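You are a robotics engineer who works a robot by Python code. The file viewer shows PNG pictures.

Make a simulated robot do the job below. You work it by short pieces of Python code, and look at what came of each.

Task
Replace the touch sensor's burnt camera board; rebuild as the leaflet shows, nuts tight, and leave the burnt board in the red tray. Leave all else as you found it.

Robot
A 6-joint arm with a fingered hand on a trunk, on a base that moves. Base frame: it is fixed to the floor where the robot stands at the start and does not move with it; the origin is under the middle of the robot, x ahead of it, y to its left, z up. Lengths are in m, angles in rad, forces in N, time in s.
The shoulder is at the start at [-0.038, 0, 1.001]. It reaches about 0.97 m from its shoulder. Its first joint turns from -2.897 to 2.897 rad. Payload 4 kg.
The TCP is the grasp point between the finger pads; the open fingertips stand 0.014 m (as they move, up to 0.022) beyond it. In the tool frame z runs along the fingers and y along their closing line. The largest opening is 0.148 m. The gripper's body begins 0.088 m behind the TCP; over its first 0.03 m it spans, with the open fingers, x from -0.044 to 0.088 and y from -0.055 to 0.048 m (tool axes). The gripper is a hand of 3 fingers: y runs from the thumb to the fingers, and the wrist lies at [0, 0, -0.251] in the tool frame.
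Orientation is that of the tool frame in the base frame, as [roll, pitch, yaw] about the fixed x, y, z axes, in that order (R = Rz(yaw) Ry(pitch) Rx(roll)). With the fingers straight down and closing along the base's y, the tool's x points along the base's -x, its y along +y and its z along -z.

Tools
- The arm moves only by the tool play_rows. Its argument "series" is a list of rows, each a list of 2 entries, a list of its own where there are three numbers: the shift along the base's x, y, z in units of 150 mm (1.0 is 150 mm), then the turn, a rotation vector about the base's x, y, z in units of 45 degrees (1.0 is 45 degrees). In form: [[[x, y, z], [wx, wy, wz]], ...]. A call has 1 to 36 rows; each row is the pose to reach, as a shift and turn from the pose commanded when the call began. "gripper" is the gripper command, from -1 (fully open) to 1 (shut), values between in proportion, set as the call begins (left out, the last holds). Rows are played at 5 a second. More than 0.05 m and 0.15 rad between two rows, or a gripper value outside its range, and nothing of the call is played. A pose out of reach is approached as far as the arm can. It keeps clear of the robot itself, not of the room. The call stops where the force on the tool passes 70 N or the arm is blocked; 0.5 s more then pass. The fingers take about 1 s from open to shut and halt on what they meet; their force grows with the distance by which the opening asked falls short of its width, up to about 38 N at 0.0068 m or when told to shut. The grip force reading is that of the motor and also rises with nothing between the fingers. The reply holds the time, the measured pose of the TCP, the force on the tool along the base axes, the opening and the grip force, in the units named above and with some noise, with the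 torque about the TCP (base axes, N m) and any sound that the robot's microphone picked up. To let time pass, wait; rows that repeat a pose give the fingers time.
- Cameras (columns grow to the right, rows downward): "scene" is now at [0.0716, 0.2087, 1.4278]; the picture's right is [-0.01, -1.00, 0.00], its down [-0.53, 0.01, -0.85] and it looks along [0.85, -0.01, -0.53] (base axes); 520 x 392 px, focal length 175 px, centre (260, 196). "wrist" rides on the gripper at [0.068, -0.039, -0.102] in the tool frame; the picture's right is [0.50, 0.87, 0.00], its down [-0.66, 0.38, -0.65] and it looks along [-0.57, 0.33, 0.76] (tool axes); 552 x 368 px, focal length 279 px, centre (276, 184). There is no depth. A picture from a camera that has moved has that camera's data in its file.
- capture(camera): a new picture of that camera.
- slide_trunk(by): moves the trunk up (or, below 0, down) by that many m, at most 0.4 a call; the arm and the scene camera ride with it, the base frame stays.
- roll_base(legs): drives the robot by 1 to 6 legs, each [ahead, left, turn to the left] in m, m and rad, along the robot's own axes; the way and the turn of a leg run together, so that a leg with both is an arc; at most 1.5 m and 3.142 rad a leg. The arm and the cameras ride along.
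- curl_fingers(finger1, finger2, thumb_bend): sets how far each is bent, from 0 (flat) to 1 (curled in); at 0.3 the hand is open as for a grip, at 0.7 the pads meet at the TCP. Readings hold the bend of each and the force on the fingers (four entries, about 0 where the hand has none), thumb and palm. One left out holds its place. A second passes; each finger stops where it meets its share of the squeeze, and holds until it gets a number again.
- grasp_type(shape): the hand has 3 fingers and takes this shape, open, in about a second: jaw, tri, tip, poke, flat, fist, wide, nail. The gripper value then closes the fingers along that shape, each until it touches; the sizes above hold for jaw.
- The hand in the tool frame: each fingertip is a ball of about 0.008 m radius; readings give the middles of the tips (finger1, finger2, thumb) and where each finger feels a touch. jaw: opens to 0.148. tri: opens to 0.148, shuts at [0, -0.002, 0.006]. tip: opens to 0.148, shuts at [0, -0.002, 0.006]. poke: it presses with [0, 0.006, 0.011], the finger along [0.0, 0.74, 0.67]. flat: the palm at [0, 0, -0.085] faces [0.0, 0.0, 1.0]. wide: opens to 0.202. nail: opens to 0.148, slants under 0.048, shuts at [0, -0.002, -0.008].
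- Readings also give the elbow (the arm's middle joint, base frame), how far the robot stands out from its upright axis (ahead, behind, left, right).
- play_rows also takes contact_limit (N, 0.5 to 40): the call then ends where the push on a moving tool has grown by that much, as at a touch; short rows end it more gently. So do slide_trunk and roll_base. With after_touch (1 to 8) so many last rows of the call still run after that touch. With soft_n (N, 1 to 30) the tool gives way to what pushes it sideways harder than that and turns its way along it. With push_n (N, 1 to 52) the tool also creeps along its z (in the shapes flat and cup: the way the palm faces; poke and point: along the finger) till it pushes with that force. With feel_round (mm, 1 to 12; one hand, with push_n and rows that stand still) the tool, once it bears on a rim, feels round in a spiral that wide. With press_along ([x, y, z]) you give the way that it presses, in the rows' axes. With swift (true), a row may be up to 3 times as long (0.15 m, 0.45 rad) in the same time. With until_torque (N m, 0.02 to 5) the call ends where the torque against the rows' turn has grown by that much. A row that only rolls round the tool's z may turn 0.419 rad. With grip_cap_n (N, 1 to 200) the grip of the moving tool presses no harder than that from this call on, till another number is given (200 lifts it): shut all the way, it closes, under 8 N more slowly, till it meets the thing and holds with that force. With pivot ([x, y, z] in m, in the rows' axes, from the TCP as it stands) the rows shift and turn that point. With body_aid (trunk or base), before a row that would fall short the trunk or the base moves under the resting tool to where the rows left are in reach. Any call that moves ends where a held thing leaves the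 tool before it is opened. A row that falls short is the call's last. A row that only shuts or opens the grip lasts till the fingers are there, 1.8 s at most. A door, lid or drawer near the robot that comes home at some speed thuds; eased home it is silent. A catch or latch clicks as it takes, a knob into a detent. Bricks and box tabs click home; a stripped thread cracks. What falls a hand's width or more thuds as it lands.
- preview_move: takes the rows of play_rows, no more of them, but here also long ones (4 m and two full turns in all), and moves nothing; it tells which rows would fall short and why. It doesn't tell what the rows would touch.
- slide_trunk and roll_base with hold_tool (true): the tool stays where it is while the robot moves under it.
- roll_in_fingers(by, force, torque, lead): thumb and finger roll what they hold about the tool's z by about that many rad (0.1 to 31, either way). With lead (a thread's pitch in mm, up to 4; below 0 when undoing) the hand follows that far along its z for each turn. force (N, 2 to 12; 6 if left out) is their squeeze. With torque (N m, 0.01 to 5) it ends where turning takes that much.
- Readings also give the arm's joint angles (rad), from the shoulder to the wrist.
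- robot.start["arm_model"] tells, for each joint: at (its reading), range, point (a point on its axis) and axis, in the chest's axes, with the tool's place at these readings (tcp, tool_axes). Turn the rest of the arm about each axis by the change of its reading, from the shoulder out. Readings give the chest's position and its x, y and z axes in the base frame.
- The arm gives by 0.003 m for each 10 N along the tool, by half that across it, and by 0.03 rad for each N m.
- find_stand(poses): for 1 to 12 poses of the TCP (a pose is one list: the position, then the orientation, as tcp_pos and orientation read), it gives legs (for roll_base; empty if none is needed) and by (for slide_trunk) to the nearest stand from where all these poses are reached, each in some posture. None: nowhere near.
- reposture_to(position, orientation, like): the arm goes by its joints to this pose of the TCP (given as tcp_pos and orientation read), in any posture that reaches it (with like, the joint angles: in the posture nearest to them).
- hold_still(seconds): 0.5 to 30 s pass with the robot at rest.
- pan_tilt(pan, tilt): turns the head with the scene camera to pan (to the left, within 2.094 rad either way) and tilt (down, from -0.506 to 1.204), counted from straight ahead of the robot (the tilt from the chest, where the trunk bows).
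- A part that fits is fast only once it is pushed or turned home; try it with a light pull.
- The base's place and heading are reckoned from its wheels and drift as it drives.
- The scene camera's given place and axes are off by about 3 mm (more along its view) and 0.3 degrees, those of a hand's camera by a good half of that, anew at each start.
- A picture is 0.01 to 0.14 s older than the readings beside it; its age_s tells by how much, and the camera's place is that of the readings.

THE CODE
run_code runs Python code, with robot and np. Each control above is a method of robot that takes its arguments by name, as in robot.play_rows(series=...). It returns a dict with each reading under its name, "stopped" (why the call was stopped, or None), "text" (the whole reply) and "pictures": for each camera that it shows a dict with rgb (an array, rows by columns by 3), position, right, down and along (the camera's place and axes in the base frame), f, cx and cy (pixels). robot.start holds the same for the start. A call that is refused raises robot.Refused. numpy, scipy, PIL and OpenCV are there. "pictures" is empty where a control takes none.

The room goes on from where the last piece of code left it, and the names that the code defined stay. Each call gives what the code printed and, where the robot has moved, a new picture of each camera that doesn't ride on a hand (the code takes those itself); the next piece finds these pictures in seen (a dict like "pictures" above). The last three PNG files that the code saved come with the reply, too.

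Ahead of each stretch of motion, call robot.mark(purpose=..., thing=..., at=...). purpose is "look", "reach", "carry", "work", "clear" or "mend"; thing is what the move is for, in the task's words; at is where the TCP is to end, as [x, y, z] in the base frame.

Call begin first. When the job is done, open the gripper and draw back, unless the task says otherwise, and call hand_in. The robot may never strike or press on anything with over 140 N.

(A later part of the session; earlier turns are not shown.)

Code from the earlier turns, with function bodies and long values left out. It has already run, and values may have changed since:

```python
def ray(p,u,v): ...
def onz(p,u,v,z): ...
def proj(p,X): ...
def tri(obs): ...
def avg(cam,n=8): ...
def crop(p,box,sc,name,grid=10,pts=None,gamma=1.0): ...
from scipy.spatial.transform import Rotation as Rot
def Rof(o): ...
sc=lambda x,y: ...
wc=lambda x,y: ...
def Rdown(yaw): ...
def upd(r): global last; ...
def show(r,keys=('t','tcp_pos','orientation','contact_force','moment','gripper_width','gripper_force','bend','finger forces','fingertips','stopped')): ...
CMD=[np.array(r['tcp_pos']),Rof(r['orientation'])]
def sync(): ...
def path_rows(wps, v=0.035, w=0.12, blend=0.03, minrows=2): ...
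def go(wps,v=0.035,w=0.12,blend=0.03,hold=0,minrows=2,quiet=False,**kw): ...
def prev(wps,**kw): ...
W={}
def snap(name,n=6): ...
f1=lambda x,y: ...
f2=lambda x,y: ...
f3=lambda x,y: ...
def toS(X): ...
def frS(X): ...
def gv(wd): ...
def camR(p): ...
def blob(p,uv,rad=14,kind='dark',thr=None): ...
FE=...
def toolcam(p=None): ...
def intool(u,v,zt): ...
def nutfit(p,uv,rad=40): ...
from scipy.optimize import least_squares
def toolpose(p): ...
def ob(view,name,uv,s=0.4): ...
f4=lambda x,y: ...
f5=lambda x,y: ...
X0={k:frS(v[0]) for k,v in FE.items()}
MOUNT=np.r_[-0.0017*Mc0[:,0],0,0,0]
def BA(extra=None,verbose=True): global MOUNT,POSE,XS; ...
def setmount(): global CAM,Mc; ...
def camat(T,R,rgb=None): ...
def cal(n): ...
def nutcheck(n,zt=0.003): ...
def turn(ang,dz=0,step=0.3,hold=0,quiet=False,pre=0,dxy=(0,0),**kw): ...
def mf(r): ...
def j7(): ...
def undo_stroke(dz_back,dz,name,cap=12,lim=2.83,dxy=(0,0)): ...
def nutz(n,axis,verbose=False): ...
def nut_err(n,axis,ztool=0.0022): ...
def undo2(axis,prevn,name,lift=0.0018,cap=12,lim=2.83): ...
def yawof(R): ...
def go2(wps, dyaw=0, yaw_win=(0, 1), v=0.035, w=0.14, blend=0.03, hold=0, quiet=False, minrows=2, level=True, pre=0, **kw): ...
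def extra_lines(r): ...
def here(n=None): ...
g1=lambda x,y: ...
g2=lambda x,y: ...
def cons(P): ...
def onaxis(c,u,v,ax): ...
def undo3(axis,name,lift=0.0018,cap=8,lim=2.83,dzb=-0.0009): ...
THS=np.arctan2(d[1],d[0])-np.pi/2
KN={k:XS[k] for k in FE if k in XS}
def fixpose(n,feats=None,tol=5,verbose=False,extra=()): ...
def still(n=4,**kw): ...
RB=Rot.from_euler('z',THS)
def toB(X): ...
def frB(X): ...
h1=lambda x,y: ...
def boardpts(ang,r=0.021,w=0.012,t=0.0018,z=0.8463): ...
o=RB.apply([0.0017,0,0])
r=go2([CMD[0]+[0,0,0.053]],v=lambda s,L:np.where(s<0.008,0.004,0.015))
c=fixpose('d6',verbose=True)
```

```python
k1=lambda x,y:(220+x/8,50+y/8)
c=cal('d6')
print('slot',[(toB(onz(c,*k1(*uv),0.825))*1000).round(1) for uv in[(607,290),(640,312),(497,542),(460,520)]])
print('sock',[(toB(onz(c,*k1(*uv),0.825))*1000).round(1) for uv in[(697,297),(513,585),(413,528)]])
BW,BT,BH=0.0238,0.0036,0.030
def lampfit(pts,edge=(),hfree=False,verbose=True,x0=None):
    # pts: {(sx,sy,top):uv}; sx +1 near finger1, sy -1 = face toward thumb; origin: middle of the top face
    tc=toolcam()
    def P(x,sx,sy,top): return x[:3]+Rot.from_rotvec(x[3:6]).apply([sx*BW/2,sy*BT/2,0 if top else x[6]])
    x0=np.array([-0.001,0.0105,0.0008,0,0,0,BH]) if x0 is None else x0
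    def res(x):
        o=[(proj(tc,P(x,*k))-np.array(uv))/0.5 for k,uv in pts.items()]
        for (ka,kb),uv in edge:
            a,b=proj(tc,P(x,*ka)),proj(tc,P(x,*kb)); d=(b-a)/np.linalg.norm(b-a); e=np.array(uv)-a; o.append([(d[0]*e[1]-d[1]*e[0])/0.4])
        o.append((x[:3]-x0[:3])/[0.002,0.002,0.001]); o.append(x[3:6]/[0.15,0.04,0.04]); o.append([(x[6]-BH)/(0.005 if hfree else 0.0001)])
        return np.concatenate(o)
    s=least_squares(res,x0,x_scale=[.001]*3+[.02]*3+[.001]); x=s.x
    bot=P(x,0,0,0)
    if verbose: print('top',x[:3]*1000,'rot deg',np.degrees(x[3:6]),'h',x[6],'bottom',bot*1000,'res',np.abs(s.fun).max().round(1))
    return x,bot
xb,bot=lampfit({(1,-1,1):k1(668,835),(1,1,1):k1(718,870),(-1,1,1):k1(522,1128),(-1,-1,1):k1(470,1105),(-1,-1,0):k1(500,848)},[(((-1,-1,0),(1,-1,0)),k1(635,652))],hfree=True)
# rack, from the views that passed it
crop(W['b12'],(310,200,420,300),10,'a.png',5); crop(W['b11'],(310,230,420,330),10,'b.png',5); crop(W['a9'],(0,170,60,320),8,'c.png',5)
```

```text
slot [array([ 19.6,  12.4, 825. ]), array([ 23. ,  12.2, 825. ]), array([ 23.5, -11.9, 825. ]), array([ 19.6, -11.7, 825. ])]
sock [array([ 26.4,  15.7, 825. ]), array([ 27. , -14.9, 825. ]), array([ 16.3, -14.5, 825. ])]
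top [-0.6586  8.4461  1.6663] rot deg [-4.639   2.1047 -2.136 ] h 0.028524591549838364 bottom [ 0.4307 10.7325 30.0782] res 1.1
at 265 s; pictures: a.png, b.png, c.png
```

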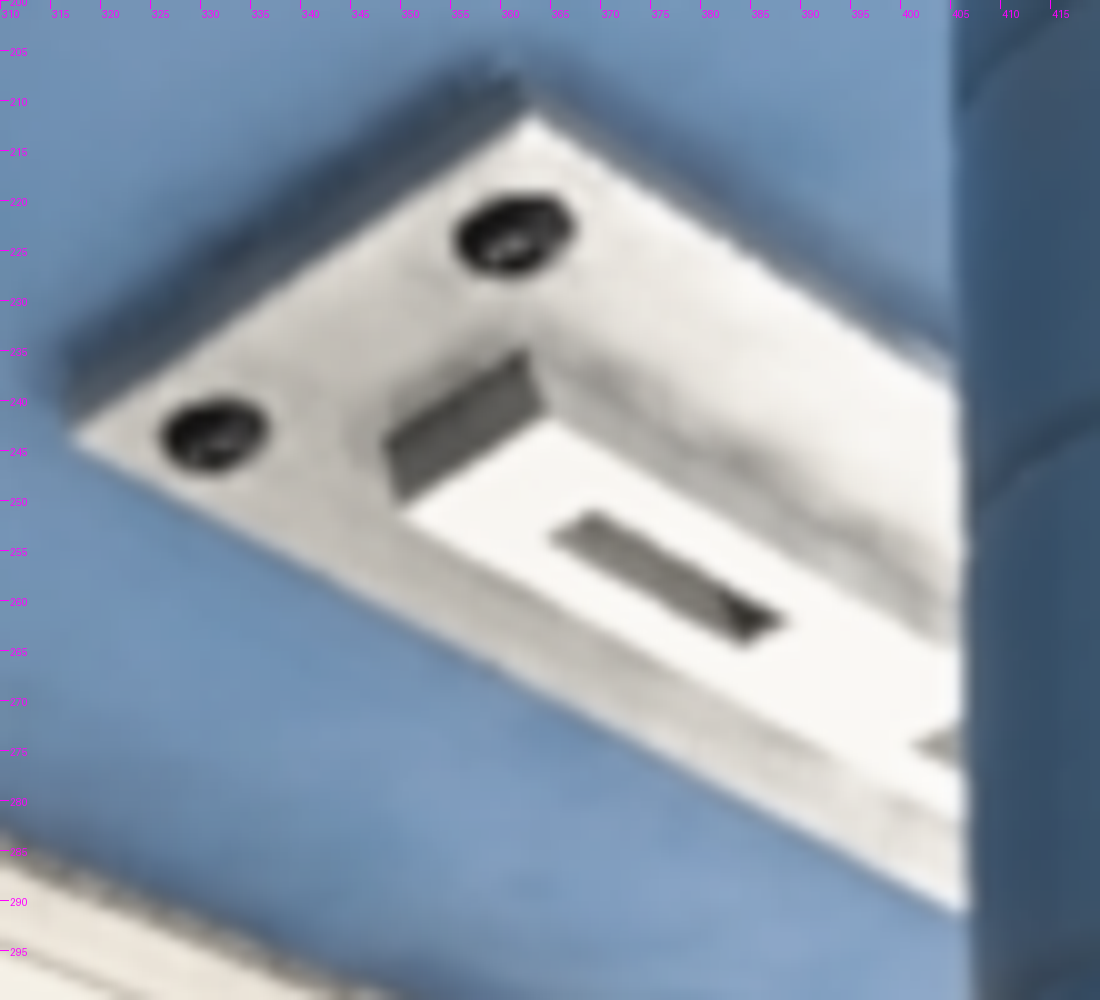

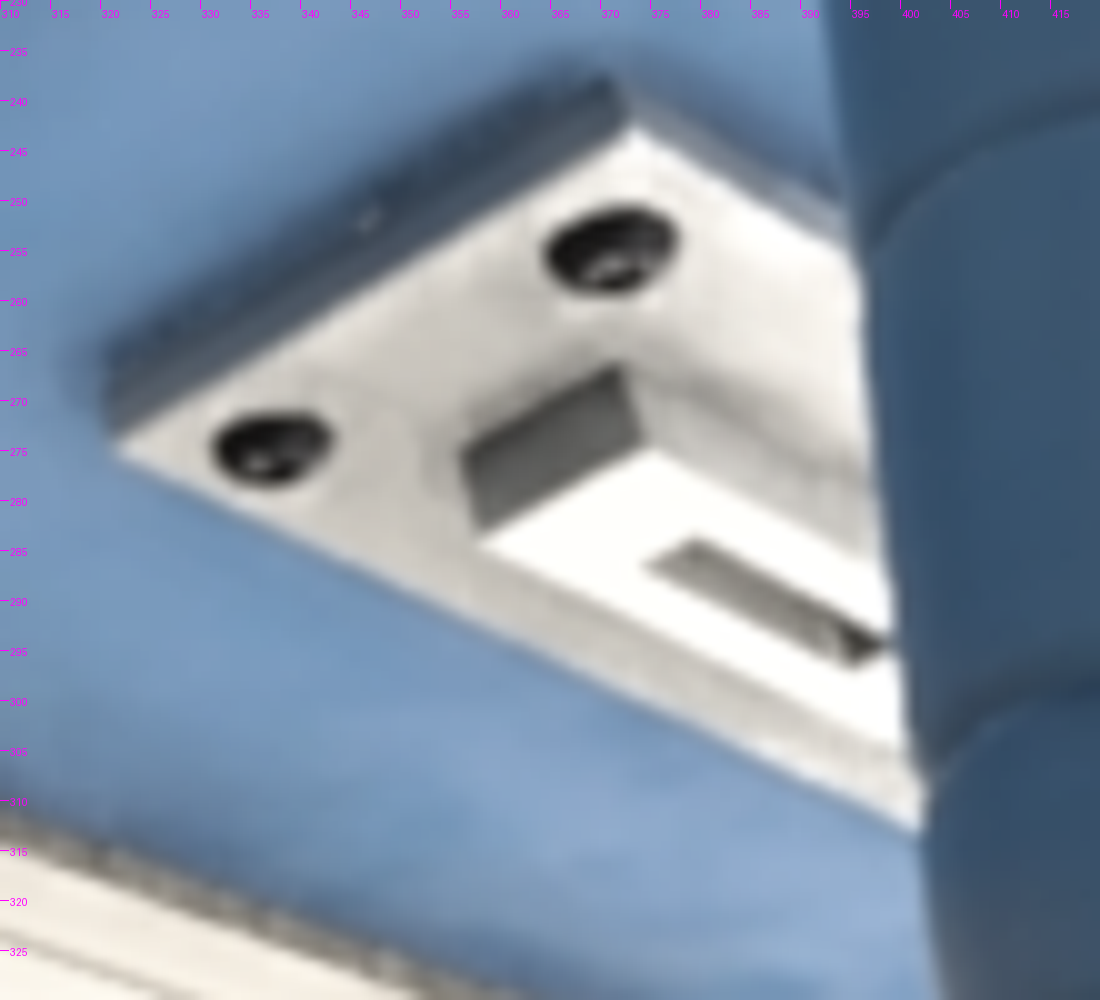

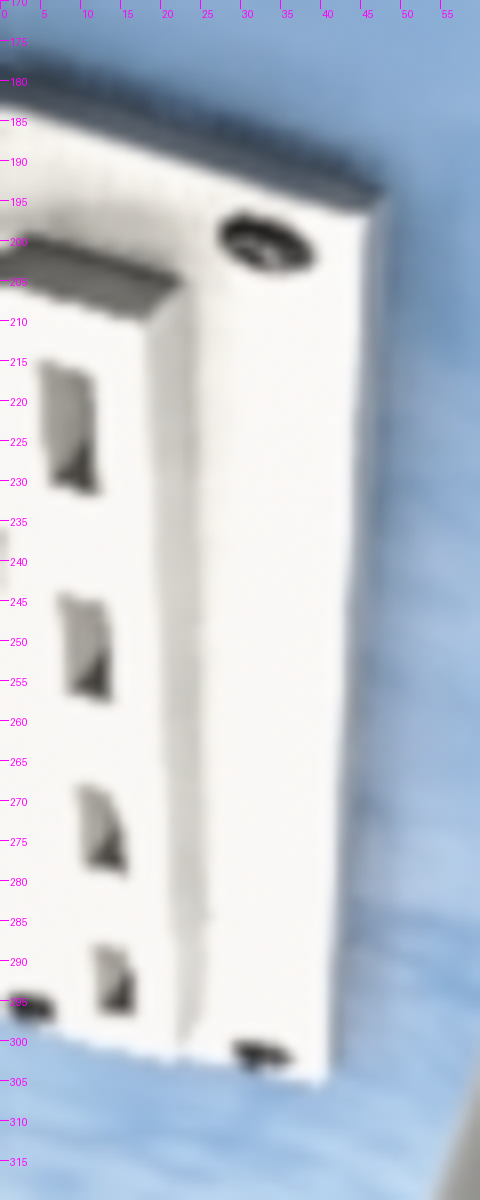

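```python
m1=lambda x,y:(310+x/10,200+y/10); m2=lambda x,y:(310+x/10,230+y/10); m3=lambda x,y:(x/8,170+y/8); m4=lambda x,y:(320+x/10,225+y/10)
RK=dict(rS1=[('b12',m1(515,237)),('b11',m2(611,252)),('a9',m3(267,242)),('a2',m4(324,143))],
 rS2=[('b12',m1(215,436)),('b11',m2(272,449)),('a2',m4(176,264))],
 rB1=[('b12',m1(552,416)),('b11',m2(648,446)),('a9',m3(146,322)),('a2',m4(362,243))],
 rB2=[('b12',m1(401,509)),('b11',m2(481,541)),('a2',m4(287,302))],
 rL1a=[('b12',m1(593,508)),('b11',m2(696,537)),('a9',m3(95,372))],
 rL1b=[('b12',m1(546,538)),('b11',m2(640,566)),('a9',m3(38,358))],
 rL1c=[('b12',m1(790,621)),('a9',m3(100,495))],
 rL1d=[('b12',m1(746,649)),('b11',m2(853,670)),('a9',m3(49,488))])
for k,v in RK.items():
    X0[k]=tri([(cal(n),*uv) for n,uv in v])[0]
    for n,uv in v: ob(n,k,uv,0.6)
for n,ks in dict(d1=['sBR','red','blue'],d2=['sFR','sBL','red'],d3=['sFR','sBL','red'],d6=['sFR','red','blue'],c3=['sFR','sBL','red']).items():
    for k in ks: ob(n,k,blob(W[n],proj(cal(n),KN[k]),rad=22,kind=FE[k][1])[0],.3)
ob('d6','nut1',blob(W['d6'],(348.5,188),rad=8)[0],.4); ob('d6','nut2',blob(W['d6'],(432,108.5),rad=9)[0],.4)
BA(cons,verbose=False); setmount(); KN={k:XS[k] for k in FE if k in XS}; print(MOUNT*1000)
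SC=(XS['sBL']+XS['sFL']+XS['sBR']+XS['sFR'])/4; SC[2]=0; print(SC,0.5*(XS['nutR']+XS['nutL']))
for k in list(RK)+['nut1','nut2','nutR','nutL','green','capBLtop']: print(k,XS[k],toB(XS[k]))
zr=XS['rB1'][2]
print([toB(onz(cal('a9'),*m3(*uv),zr)) for uv in[(71,428),(86,648),(102,830),(115,980)]])
```

```text
[-0.6331 -2.0319 -0.3407 -1.9889  0.4465 -1.6265]
[0.9548 0.     0.    ] [ 0.9548 -0.0002  0.8844]
rS1 [1.0811 0.1662 0.8055] [0.1444 0.1506 0.8055]
rS2 [1.1125 0.1691 0.8061] [0.176  0.1499 0.8061]
rB1 [1.0878 0.1787 0.8123] [0.1526 0.1622 0.8123]
rB2 [1.1023 0.1786 0.8139] [0.167  0.1605 0.8139]
rL1a [1.0912 0.1898 0.8136] [0.1572 0.1729 0.8136]
rL1b [1.0969 0.192  0.8128] [0.1632 0.1744 0.8128]
rL1c [1.0893 0.2184 0.8118] [0.1586 0.2016 0.8118]
rL1d [1.0943 0.2194 0.8121] [0.1636 0.2019 0.8121]
nut1 [ 1.0747 -0.0322  0.8158] [ 0.1153 -0.0458  0.8158]
nut2 [1.0671 0.059  0.8151] [0.1182 0.0458 0.8151]
nutR [ 0.9604 -0.0478  0.8843] [ 0.     -0.0481  0.8843]
nutL [0.9493 0.0474 0.8844] [-0.0001  0.0477  0.8844]
green [ 0.9632 -0.0714  0.8125] [ 0.0001 -0.0719  0.8125]
capBLtop [0.9823 0.0345 0.8692] [0.0313 0.0311 0.8692]
[array([0.1607, 0.1877, 0.8123]), array([0.161 , 0.2383, 0.8123]), array([0.1607, 0.289 , 0.8123]), array([0.1605, 0.3389, 0.8123])]
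at 265 s; pictures: none, as the robot has not moved
```

```python
BH=0.0292
def lamp_pose(x,bot,target,yaw,k=(1,0.5,0.5)):
    R=Rdown(yaw)*Rot.from_rotvec(-x[3:6]*np.array(k)); return np.array(target)-R.apply(bot),R
xb,bot=lampfit({(1,-1,1):k1(668,835),(1,1,1):k1(718,870),(-1,1,1):k1(522,1128),(-1,-1,1):k1(470,1105),(-1,-1,0):k1(500,848)},[(((-1,-1,0),(1,-1,0)),k1(635,652))])
SLOT=[frB([0.1607,0.188+0.0503*i,0.8125]) for i in range(4)]
YR=THS-np.pi/2
here('d6')
for i in(3,):
    T,R=lamp_pose(xb,bot,SLOT[i]+[0,0,0.04],YR); prev([(T,R),(T-[0,0,0.047],R)])
T,R=lamp_pose(xb,bot,SLOT[0]+[0,0,0.008],YR)
robot.mark(purpose='carry',thing='blue lamp board',at=list(T-[0,0,0.015]))
r=go([(frB([0.06,0.02,0.915]),None),(np.r_[T[:2],0.90],R),(T,R)],v=0.03,blend=0.06,hold=1)
p=snap('e1',10); c=cal('e1'); crop(c,(220,70,360,220),7,'b.png',5,pts=[SLOT[0],XS['rL1a'],XS['rL1b'],XS['rL1c'],XS['rL1d']]); crop(c,(0,0,552,368),2,'a.png',20)
```

```text
top [-0.807   8.5019  1.8974] rot deg [-4.9659  1.6008 -1.9842] h 0.029195379530167067 bottom [ 0.0512 11.0141 30.9719] res 1.2
13 every row is in reach
fingertips at the last pose, as now bent (base frame): [[1.075, 0.373, 0.83], [1.08, 0.337, 0.829], [0.98, 0.347, 0.841]]
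t: 267.4 | tcp_pos: [1.0859, 0.2056, 0.8528] | orientation: [-3.055, 0.015, 1.661] | contact_force: [-0.2, -1.1, 0.7] | moment: [0.02, -0.03, 0.0] | gripper_width: 0.0845 | gripper_force: 3.5 | bend: [0.64, 0.62, 0.31] | finger forces: [3.2, 3.1, 0.1, 0.1, 0.0, 0.0] | fingertips: [[0.0165, 0.0098, 0.0074], [-0.0201, 0.0111, 0.008], [-0.0005, -0.0882, 0.0035]] | stopped: None
at 267 s; pictures: scene, b.png, a.png
```

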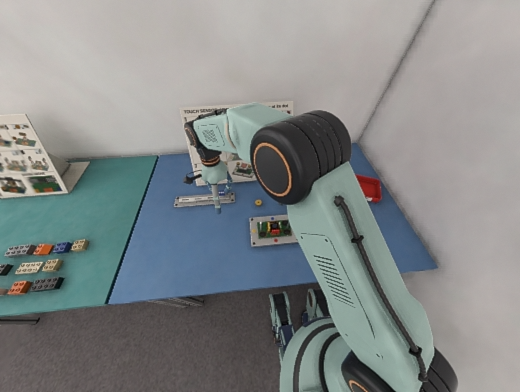

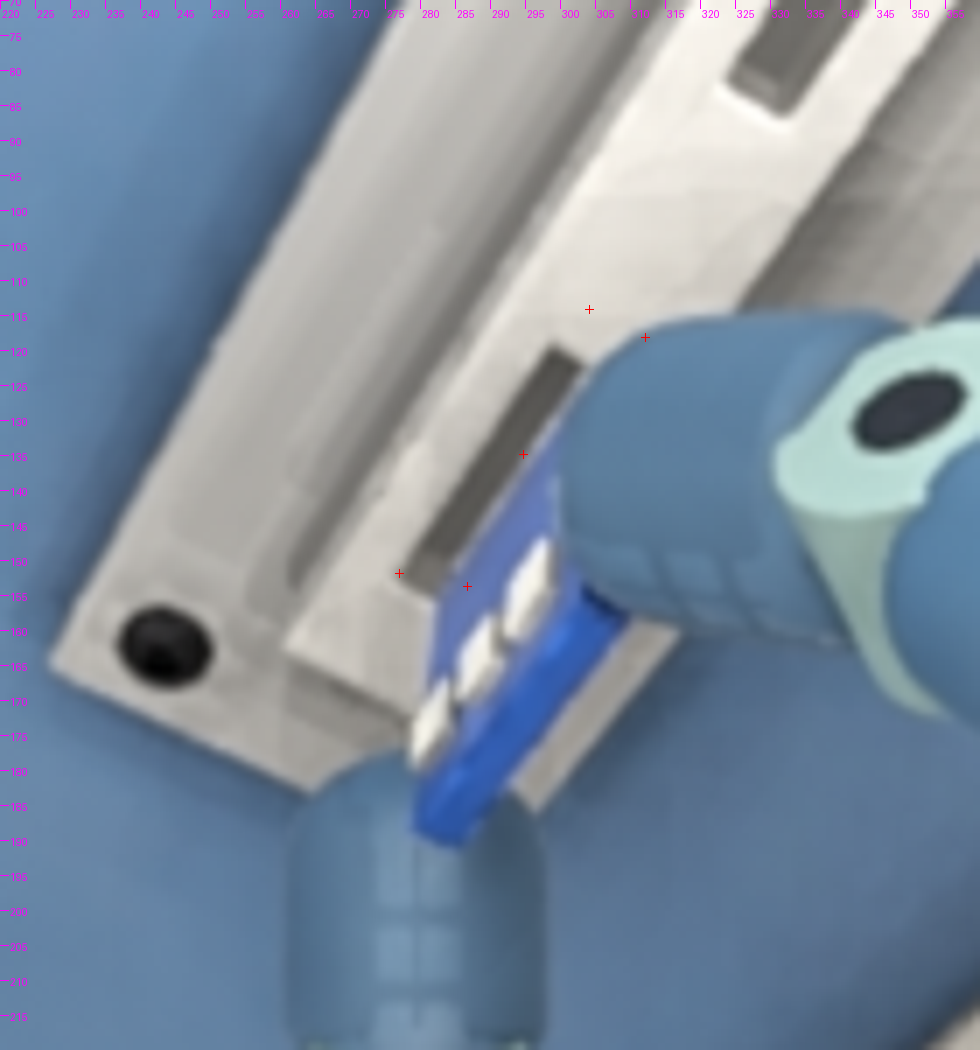

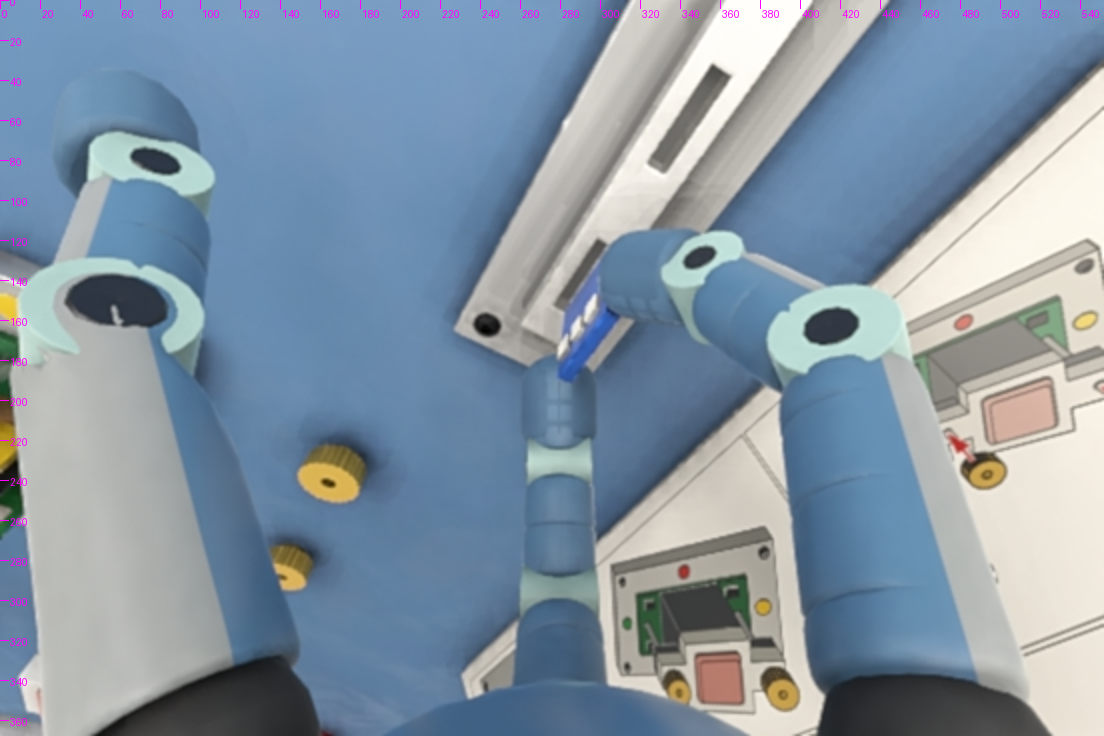

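```python
n1=lambda x,y:(220+x/7,70+y/7)
ob('e1','rS1',blob(W['e1'],n1(165,646),rad=14)[0],.3); ob('e1','rB1',n1(283,647),.5); ob('e1','rL1a',n1(397,574),.4); ob('e1','rL1c',n1(555,342),.4); ob('e1','nut2',blob(W['e1'],(164,241.5),rad=6)[0],.5)
def cons2(P):
    return np.r_[cons(P),[(P[k][2]-P['rB1'][2])/0.0001 for k in('rB2','rL1a','rL1b','rL1c','rL1d')],(P['rS1'][2]-P['rS2'][2])/0.0002,(P['nut1'][2]-P['nut2'][2])/0.0002]
BA(cons2,verbose=False); setmount(); KN={k:XS[k] for k in FE if k in XS}; print(MOUNT*1000)
for k in list(RK)+['nut1','nut2']: print(k,toB(XS[k]))
c=cal('e1'); zr=XS['rB1'][2]
crop(c,(315,20,375,95),12,'a.png',5)
print([toB(onz(c,*uv,zr)) for uv in[n1(724,78),n1(785,119),(357.5,32),(366,37)]])
T,R=POSE['e1']; print('bottom',toB(T+R.apply(bot)),'top',toB(T+R.apply(xb[:3])))
```

```text
[-0.6646 -2.0124 -0.2302 -1.7092  0.645  -1.7176]
rS1 [0.1438 0.1495 0.8063]
rS2 [0.1757 0.1494 0.8063]
rB1 [0.1517 0.1605 0.8135]
rB2 [0.1672 0.1608 0.8135]
rL1a [0.157  0.1727 0.8135]
rL1b [0.1624 0.1731 0.8135]
rL1c [0.1572 0.1985 0.8135]
rL1d [0.1623 0.1992 0.8135]
nut1 [ 0.116  -0.0462  0.8147]
nut2 [0.1185 0.0459 0.8147]
[array([0.1568, 0.2224, 0.8135]), array([0.1623, 0.2221, 0.8135]), array([0.1574, 0.2483, 0.8135]), array([0.162 , 0.2486, 0.8135])]
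bottom [0.1612 0.1884 0.821 ] top [0.1612 0.188  0.8502]
at 267 s; pictures: a.png
```

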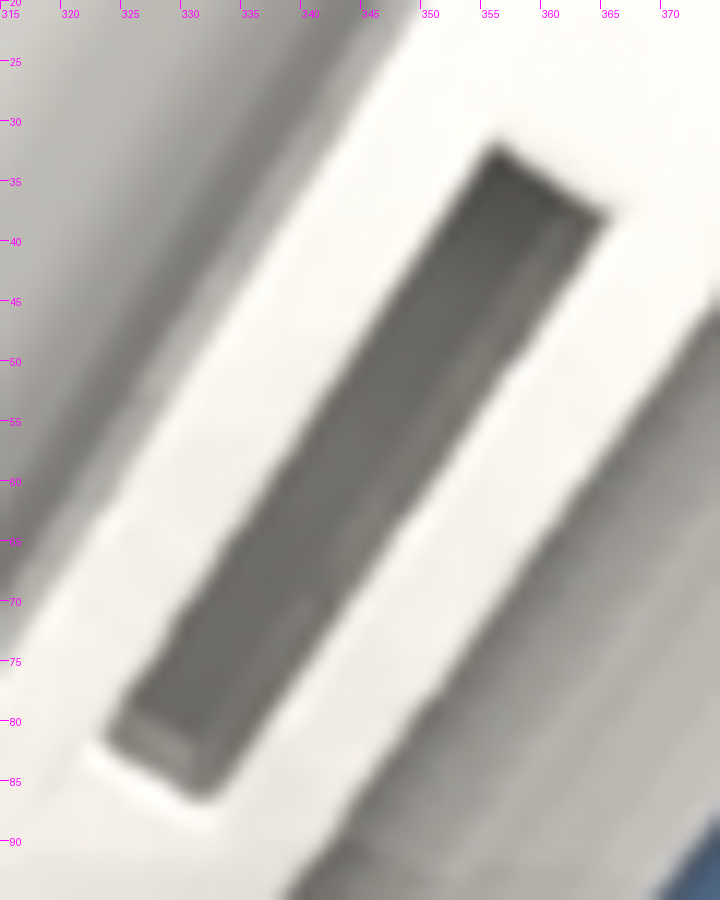

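```python
SLOT=[frB([0.1597,0.1857+0.0497*i,0.8135]) for i in range(4)]
here('e1'); T,R=POSE['e1']; b=T+R.apply(bot)
d=SLOT[0]+[0,0,0.002]-b
r=go([(CMD[0]+d,None)],v=0.003,hold=1)
KR={k:XS[k] for k in('rS1','rS2')}
FE['rS1']=(None,'dark'); FE['rS2']=(None,'dark'); KN.update(KR)
p=snap('e2',8); c=fixpose('e2',verbose=True); T,R=POSE['e2']; print('bottom',toB(T+R.apply(bot)),toB(SLOT[0]))
crop(c,(255,100,345,200),10,'b.png',5,pts=[XS['rL1a'],XS['rL1b'],XS['rL1c'],XS['rL1d']])
```

```text
t: 268.5 | tcp_pos: [1.0839, 0.2016, 0.8479] | orientation: [-3.055, 0.015, 1.661] | contact_force: [0.2, 0.1, -0.2] | moment: [0.01, -0.02, 0.0] | gripper_width: 0.0845 | gripper_force: 3.5 | bend: [0.64, 0.62, 0.31] | finger forces: [3.2, 3.1, 0.0, 0.1, 0.0, 0.1] | fingertips: [[0.0165, 0.0098, 0.0074], [-0.0201, 0.0111, 0.008], [-0.0005, -0.0882, 0.0035]] | stopped: None
  fix e2 ['rS1'] [-0.0408  0.5617 -0.3777  0.2988  0.0046 -0.0279] 0.4 [1.0838 0.2014 0.8475] [-3.056   0.0145  1.6618]
bottom [0.1595 0.1846 0.8157] [0.1597 0.1857 0.8135]
at 269 s; pictures: scene, b.png
```

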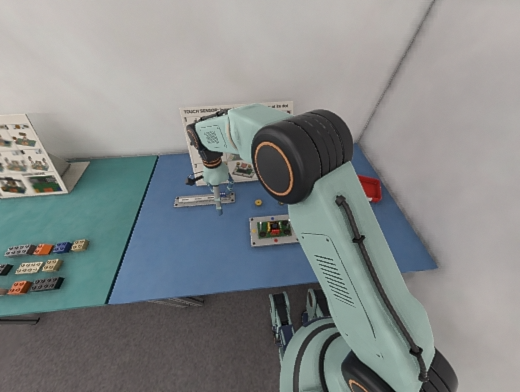

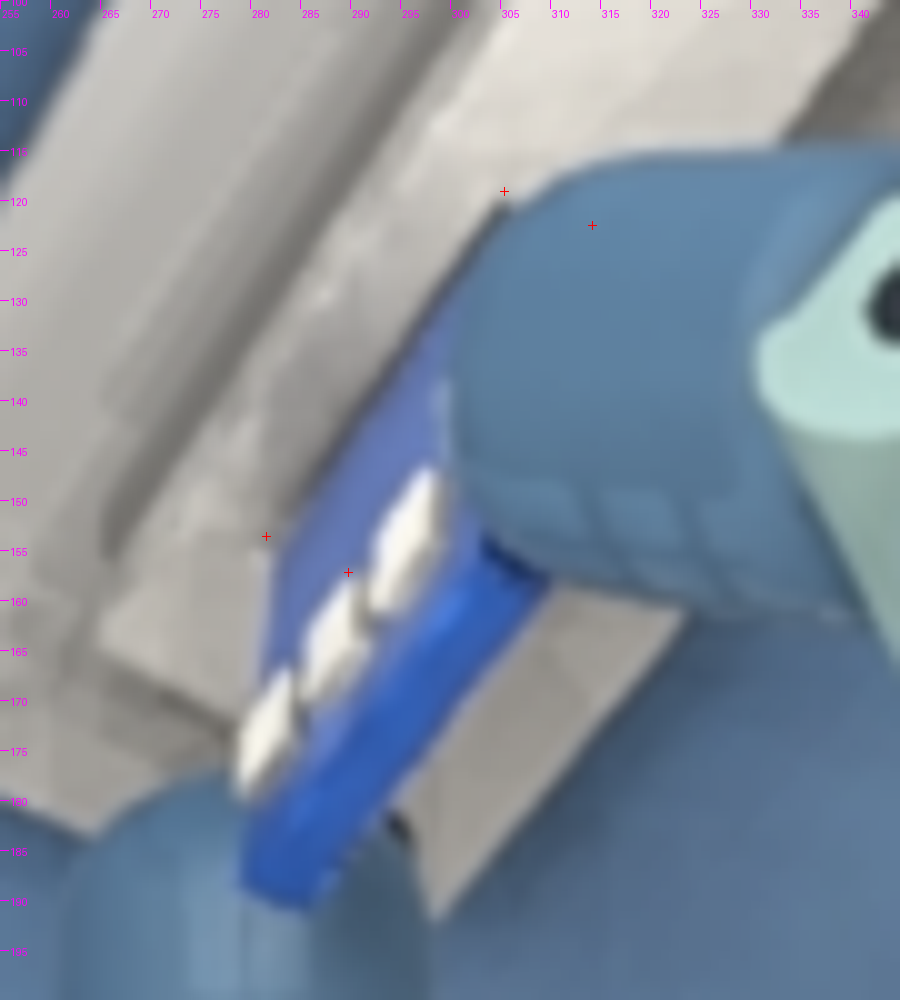

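```python
here('e2')
d=RB.apply([0.0002,0.0010,0])
r=go([(CMD[0]+d+[0,0,-0.0005],None),(CMD[0]+d+[0,0,-0.0115],None)],v=0.0016,blend=0.001,contact_limit=1.8)
p=snap('e3',8); c=fixpose('e3',verbose=True); T,R=POSE['e3']; print('bottom',toB(T+R.apply(bot)),toB(SLOT[0]))
crop(c,(255,100,345,200),10,'b.png',5,pts=[XS['rL1a'],XS['rL1b'],XS['rL1c'],XS['rL1d']])
```

```text
t: 271.1 | tcp_pos: [1.0842, 0.204, 0.8368] | orientation: [-3.058, 0.015, 1.662] | contact_force: [-0.1, -0.2, 1.0] | moment: [-0.03, -0.01, 0.01] | gripper_width: 0.0847 | gripper_force: 4.3 | bend: [0.64, 0.62, 0.31] | finger forces: [3.5, 3.2, 0.0, 0.0, 0.0, 0.1] | fingertips: [[0.0173, 0.0087, 0.0065], [-0.0201, 0.0111, 0.008], [-0.0005, -0.0882, 0.0035]] | stopped: stopped in row 9: the force on the tool changed by as much as was asked; the commanded pose now lies on the row's line, as far along as the tool got
  fix e3 ['rS1'] [ 0.1879 -0.1884  0.1926 -0.1167 -0.0461  0.0688] 0.2 [1.084  0.2029 0.8375] [-3.0579  0.0149  1.6628]
bottom [0.1599 0.1861 0.8057] [0.1597 0.1857 0.8135]
at 271 s; pictures: scene, b.png
```

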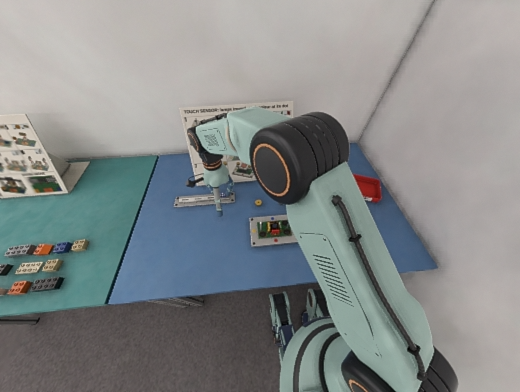

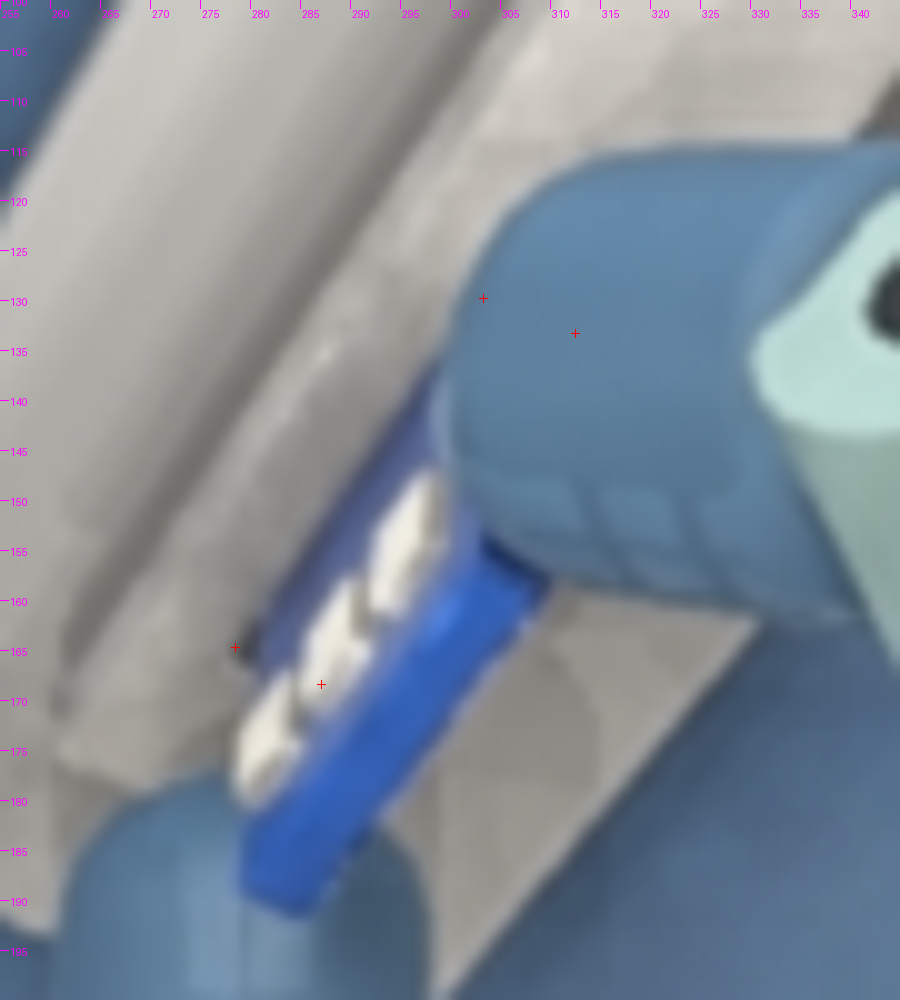

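```python
def wrap(a): return (a+np.pi)%(2*np.pi)-np.pi
def release_lamp(thing,name,up=0.03):
    robot.mark(purpose='clear',thing=thing,at=list(CMD[0]+[0,0,up]))
    r=upd(robot.curl_fingers(finger1=0.595,finger2=0.595)); print('released',r['bend'],r['finger forces'],r['fingertips'][:2])
    if max(r['finger forces'][:2])>0.4 or max(r['bend'][:2])>0.612:
        r=upd(robot.hold_still(seconds=0.5)); print('released',r['bend'],r['finger forces'],r['fingertips'][:2])
    go([(CMD[0]+[0,0,up],None)],v=0.012,quiet=True)
    snap(name,8); return fixpose(name,verbose=True)
here('e3')
c=release_lamp('blue lamp board','e4'); crop(c,(240,70,350,190),8,'b.png',5)
def hover_sensor(ang,dyaw,thing,name,rr=0.0112):
    P=frB(Rot.from_euler('z',ang).apply([rr,0,0]))
    robot.mark(purpose='reach',thing=thing,at=[P[0],P[1],0.8463])
    x=CMD[0]
    go2([[x[0],x[1],0.912],[P[0],P[1],0.918],[P[0],P[1],0.866]],dyaw=dyaw,yaw_win=(0.1,0.8),v=0.035,blend=0.025,hold=1)
    snap(name,8); c=fixpose(name,verbose=True); print(toB(POSE[name][0]),wrap(yawof(POSE[name][1])-THS)); return c
here('e4')
c=hover_sensor(np.pi/2,wrap(THS-yawof(CMD[1])),'yellow lamp board','f1')
crop(c,(190,30,370,220),6,'a.png',10,pts=sum([boardpts(a) for a in(np.pi/2,np.pi,-np.pi/2)],[]))
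```

```text
released [0.6, 0.59, 0.31] [0.0, 0.1, 0.0, 0.0, 0.0, 0.1] [[0.0228, 0.0133, 0.006], [-0.0244, 0.0141, 0.0071]]
  fix e4 ['rS1', 'rS2'] [ 0.6298  0.3704 -0.0822  0.2226 -0.3158  0.1627] 0.5 [1.0837 0.203  0.8677] [-3.0583  0.0147  1.6628]
t: 277.1 | tcp_pos: [0.9534, 0.0112, 0.8643] | orientation: [-3.136, 0.002, -3.024] | contact_force: [0.2, -0.2, -0.9] | moment: [-0.02, -0.02, -0.01] | gripper_width: 0.0901 | gripper_force: 0.0 | bend: [0.59, 0.59, 0.31] | finger forces: [0.0, 0.0, 0.0, 0.0, 0.0, 0.0] | fingertips: [[0.0243, 0.0141, 0.0057], [-0.0243, 0.014, 0.0068], [-0.0003, -0.0885, 0.0044]] | stopped: None
  j7 -1.065 F [ 0.2 -0.2 -0.9] []
  fix f1 ['sBR', 'sFL', 'sBL', 'green', 'red', 'blue', 'rS1', 'rS2'] [ 0.5072  0.3861  0.5525 -0.4098 -0.0103 -0.7966] 1.8 [0.9537 0.0116 0.8658] [-3.1352  0.0023 -3.0237]
[0.0002 0.0116 0.8658] 0.0029962705388744126
at 277 s; pictures: scene, b.png, a.png
```

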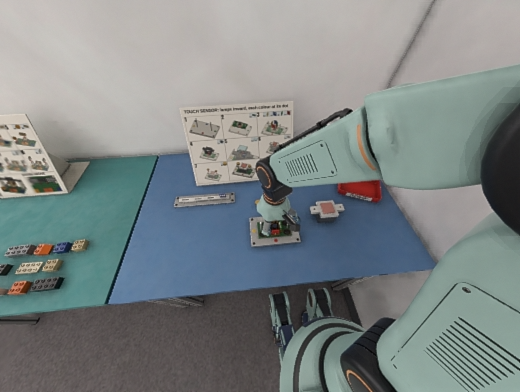

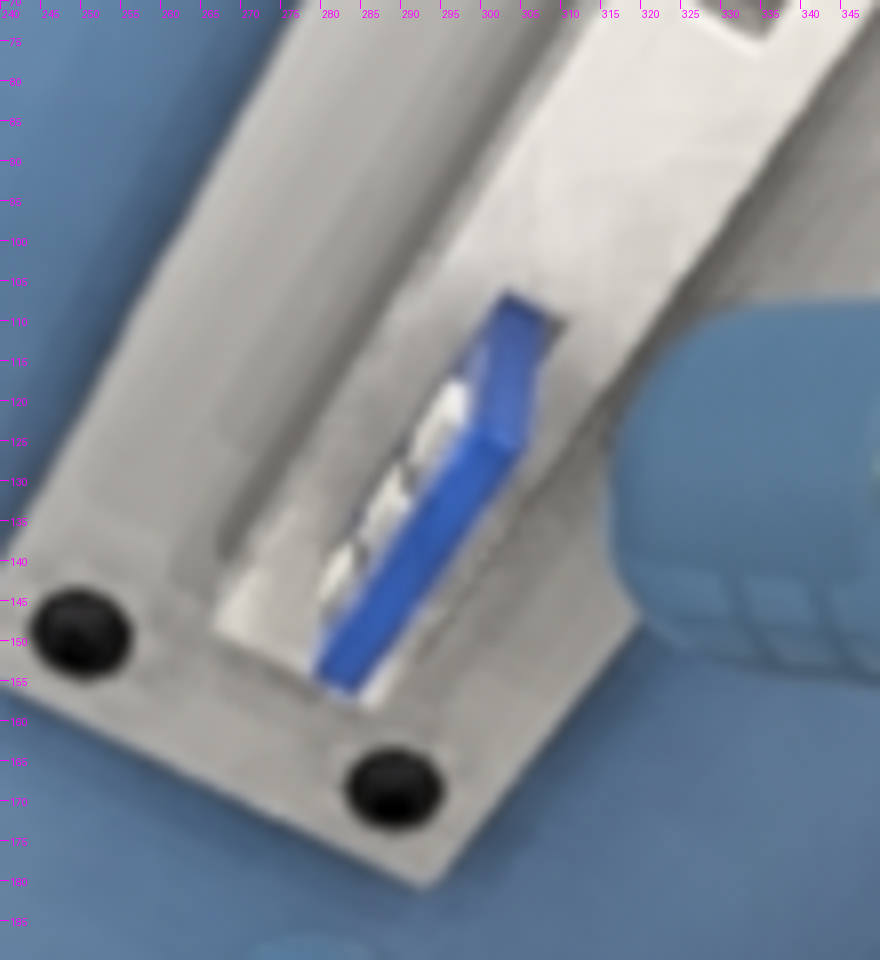

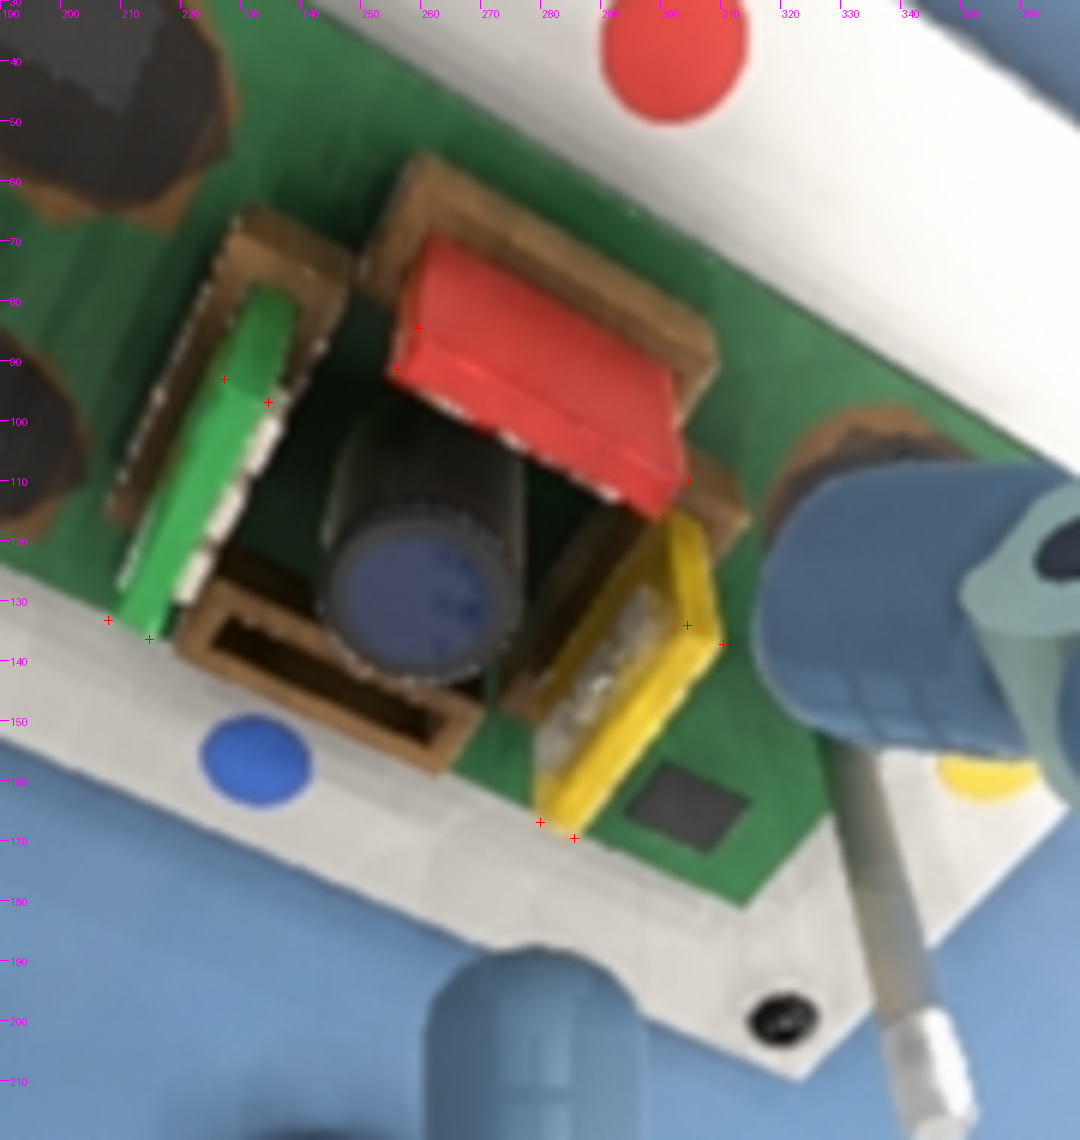

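```python
def pinch_lift(P,out,thing,name,up=0.058,shift=0.002):
    # P: TCP for the pinch; out: unit vector from thumb to fingers
    go([(np.r_[P[:2],P[2]+0.014],None),(P,None)],v=0.007,blend=0.006,quiet=True)
    rows=[[list(out*shift*t/0.15),[0,0,0]] for t in(0.45,0.8,1,1)]
    r0=robot.curl_fingers(finger1=0.655,finger2=0.655)
    r=upd(robot.play_rows(series=rows)); CMD[0]=CMD[0]+out*shift
    print('touch',r0['finger forces'][:2],'held',r['finger forces'],r['fingertips'][:2],extra_lines(r))
    snap(name+'g',4)
    if min(r['finger forces'][:2])<2: print('weak grip'); return fixpose(name+'g',verbose=True)
    robot.mark(purpose='carry',thing=thing,at=list(CMD[0]+[0,0,up]))
    go([(CMD[0]+[0,0,0.008],None)],v=0.003,quiet=True,contact_limit=4) if False else None
    go2([CMD[0]+[0,0,up]],v=lambda s,L:np.where(s<0.011,0.004,0.016),level=False)
    snap(name,12); return fixpose(name,verbose=True)
here('f1')
o=RB.apply([0,1,0])
c=pinch_lift(frB([0,0.0112,0.8463]),o,'yellow lamp board','f2')
crop(c,(255,110,335,200),12,'b.png',5,gamma=0.8); crop(W['f2g'],(190,60,370,230),5,'a.png',10)
```

```text
touch [0.3, 0.4] held [3.2, 3.2, 0.1, 0.0, 0.1, 0.1] [[0.0174, 0.0086, 0.0072], [-0.0184, 0.0086, 0.007]] ['touch: [[0.0122, 0.0092, 0.0074], [-0.0117, 0.0093, 0.0069], -]']
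t: 282.7 | tcp_pos: [0.9531, 0.0143, 0.9048] | orientation: [-3.136, 0.004, -3.027] | contact_force: [0.5, -0.1, 0.2] | moment: [0.06, 0.03, 0.01] | gripper_width: 0.0846 | gripper_force: 3.5 | bend: [0.63, 0.63, 0.3] | finger forces: [3.3, 3.2, 0.0, 0.0, 0.0, 0.0] | fingertips: [[0.0176, 0.0099, 0.0061], [-0.0181, 0.0101, 0.0071], [0.0004, -0.088, 0.0037]] | stopped: None
  j7 -1.068 F [ 0.5 -0.1  0.2] ['touch: [[0.0125, 0.0088, 0.007], [-0.0118, 0.0085, 0.007], -]']
  fix f2 ['sBR', 'sFL', 'sBL', 'green', 'red', 'blue', 'rS1'] [ 0.1329 -0.3579  0.5194 -0.441  -0.4818  0.4903] 1.7 [0.9533 0.0134 0.9044] [-3.135   0.0039 -3.0247]
at 283 s; pictures: scene, b.png, a.png
```

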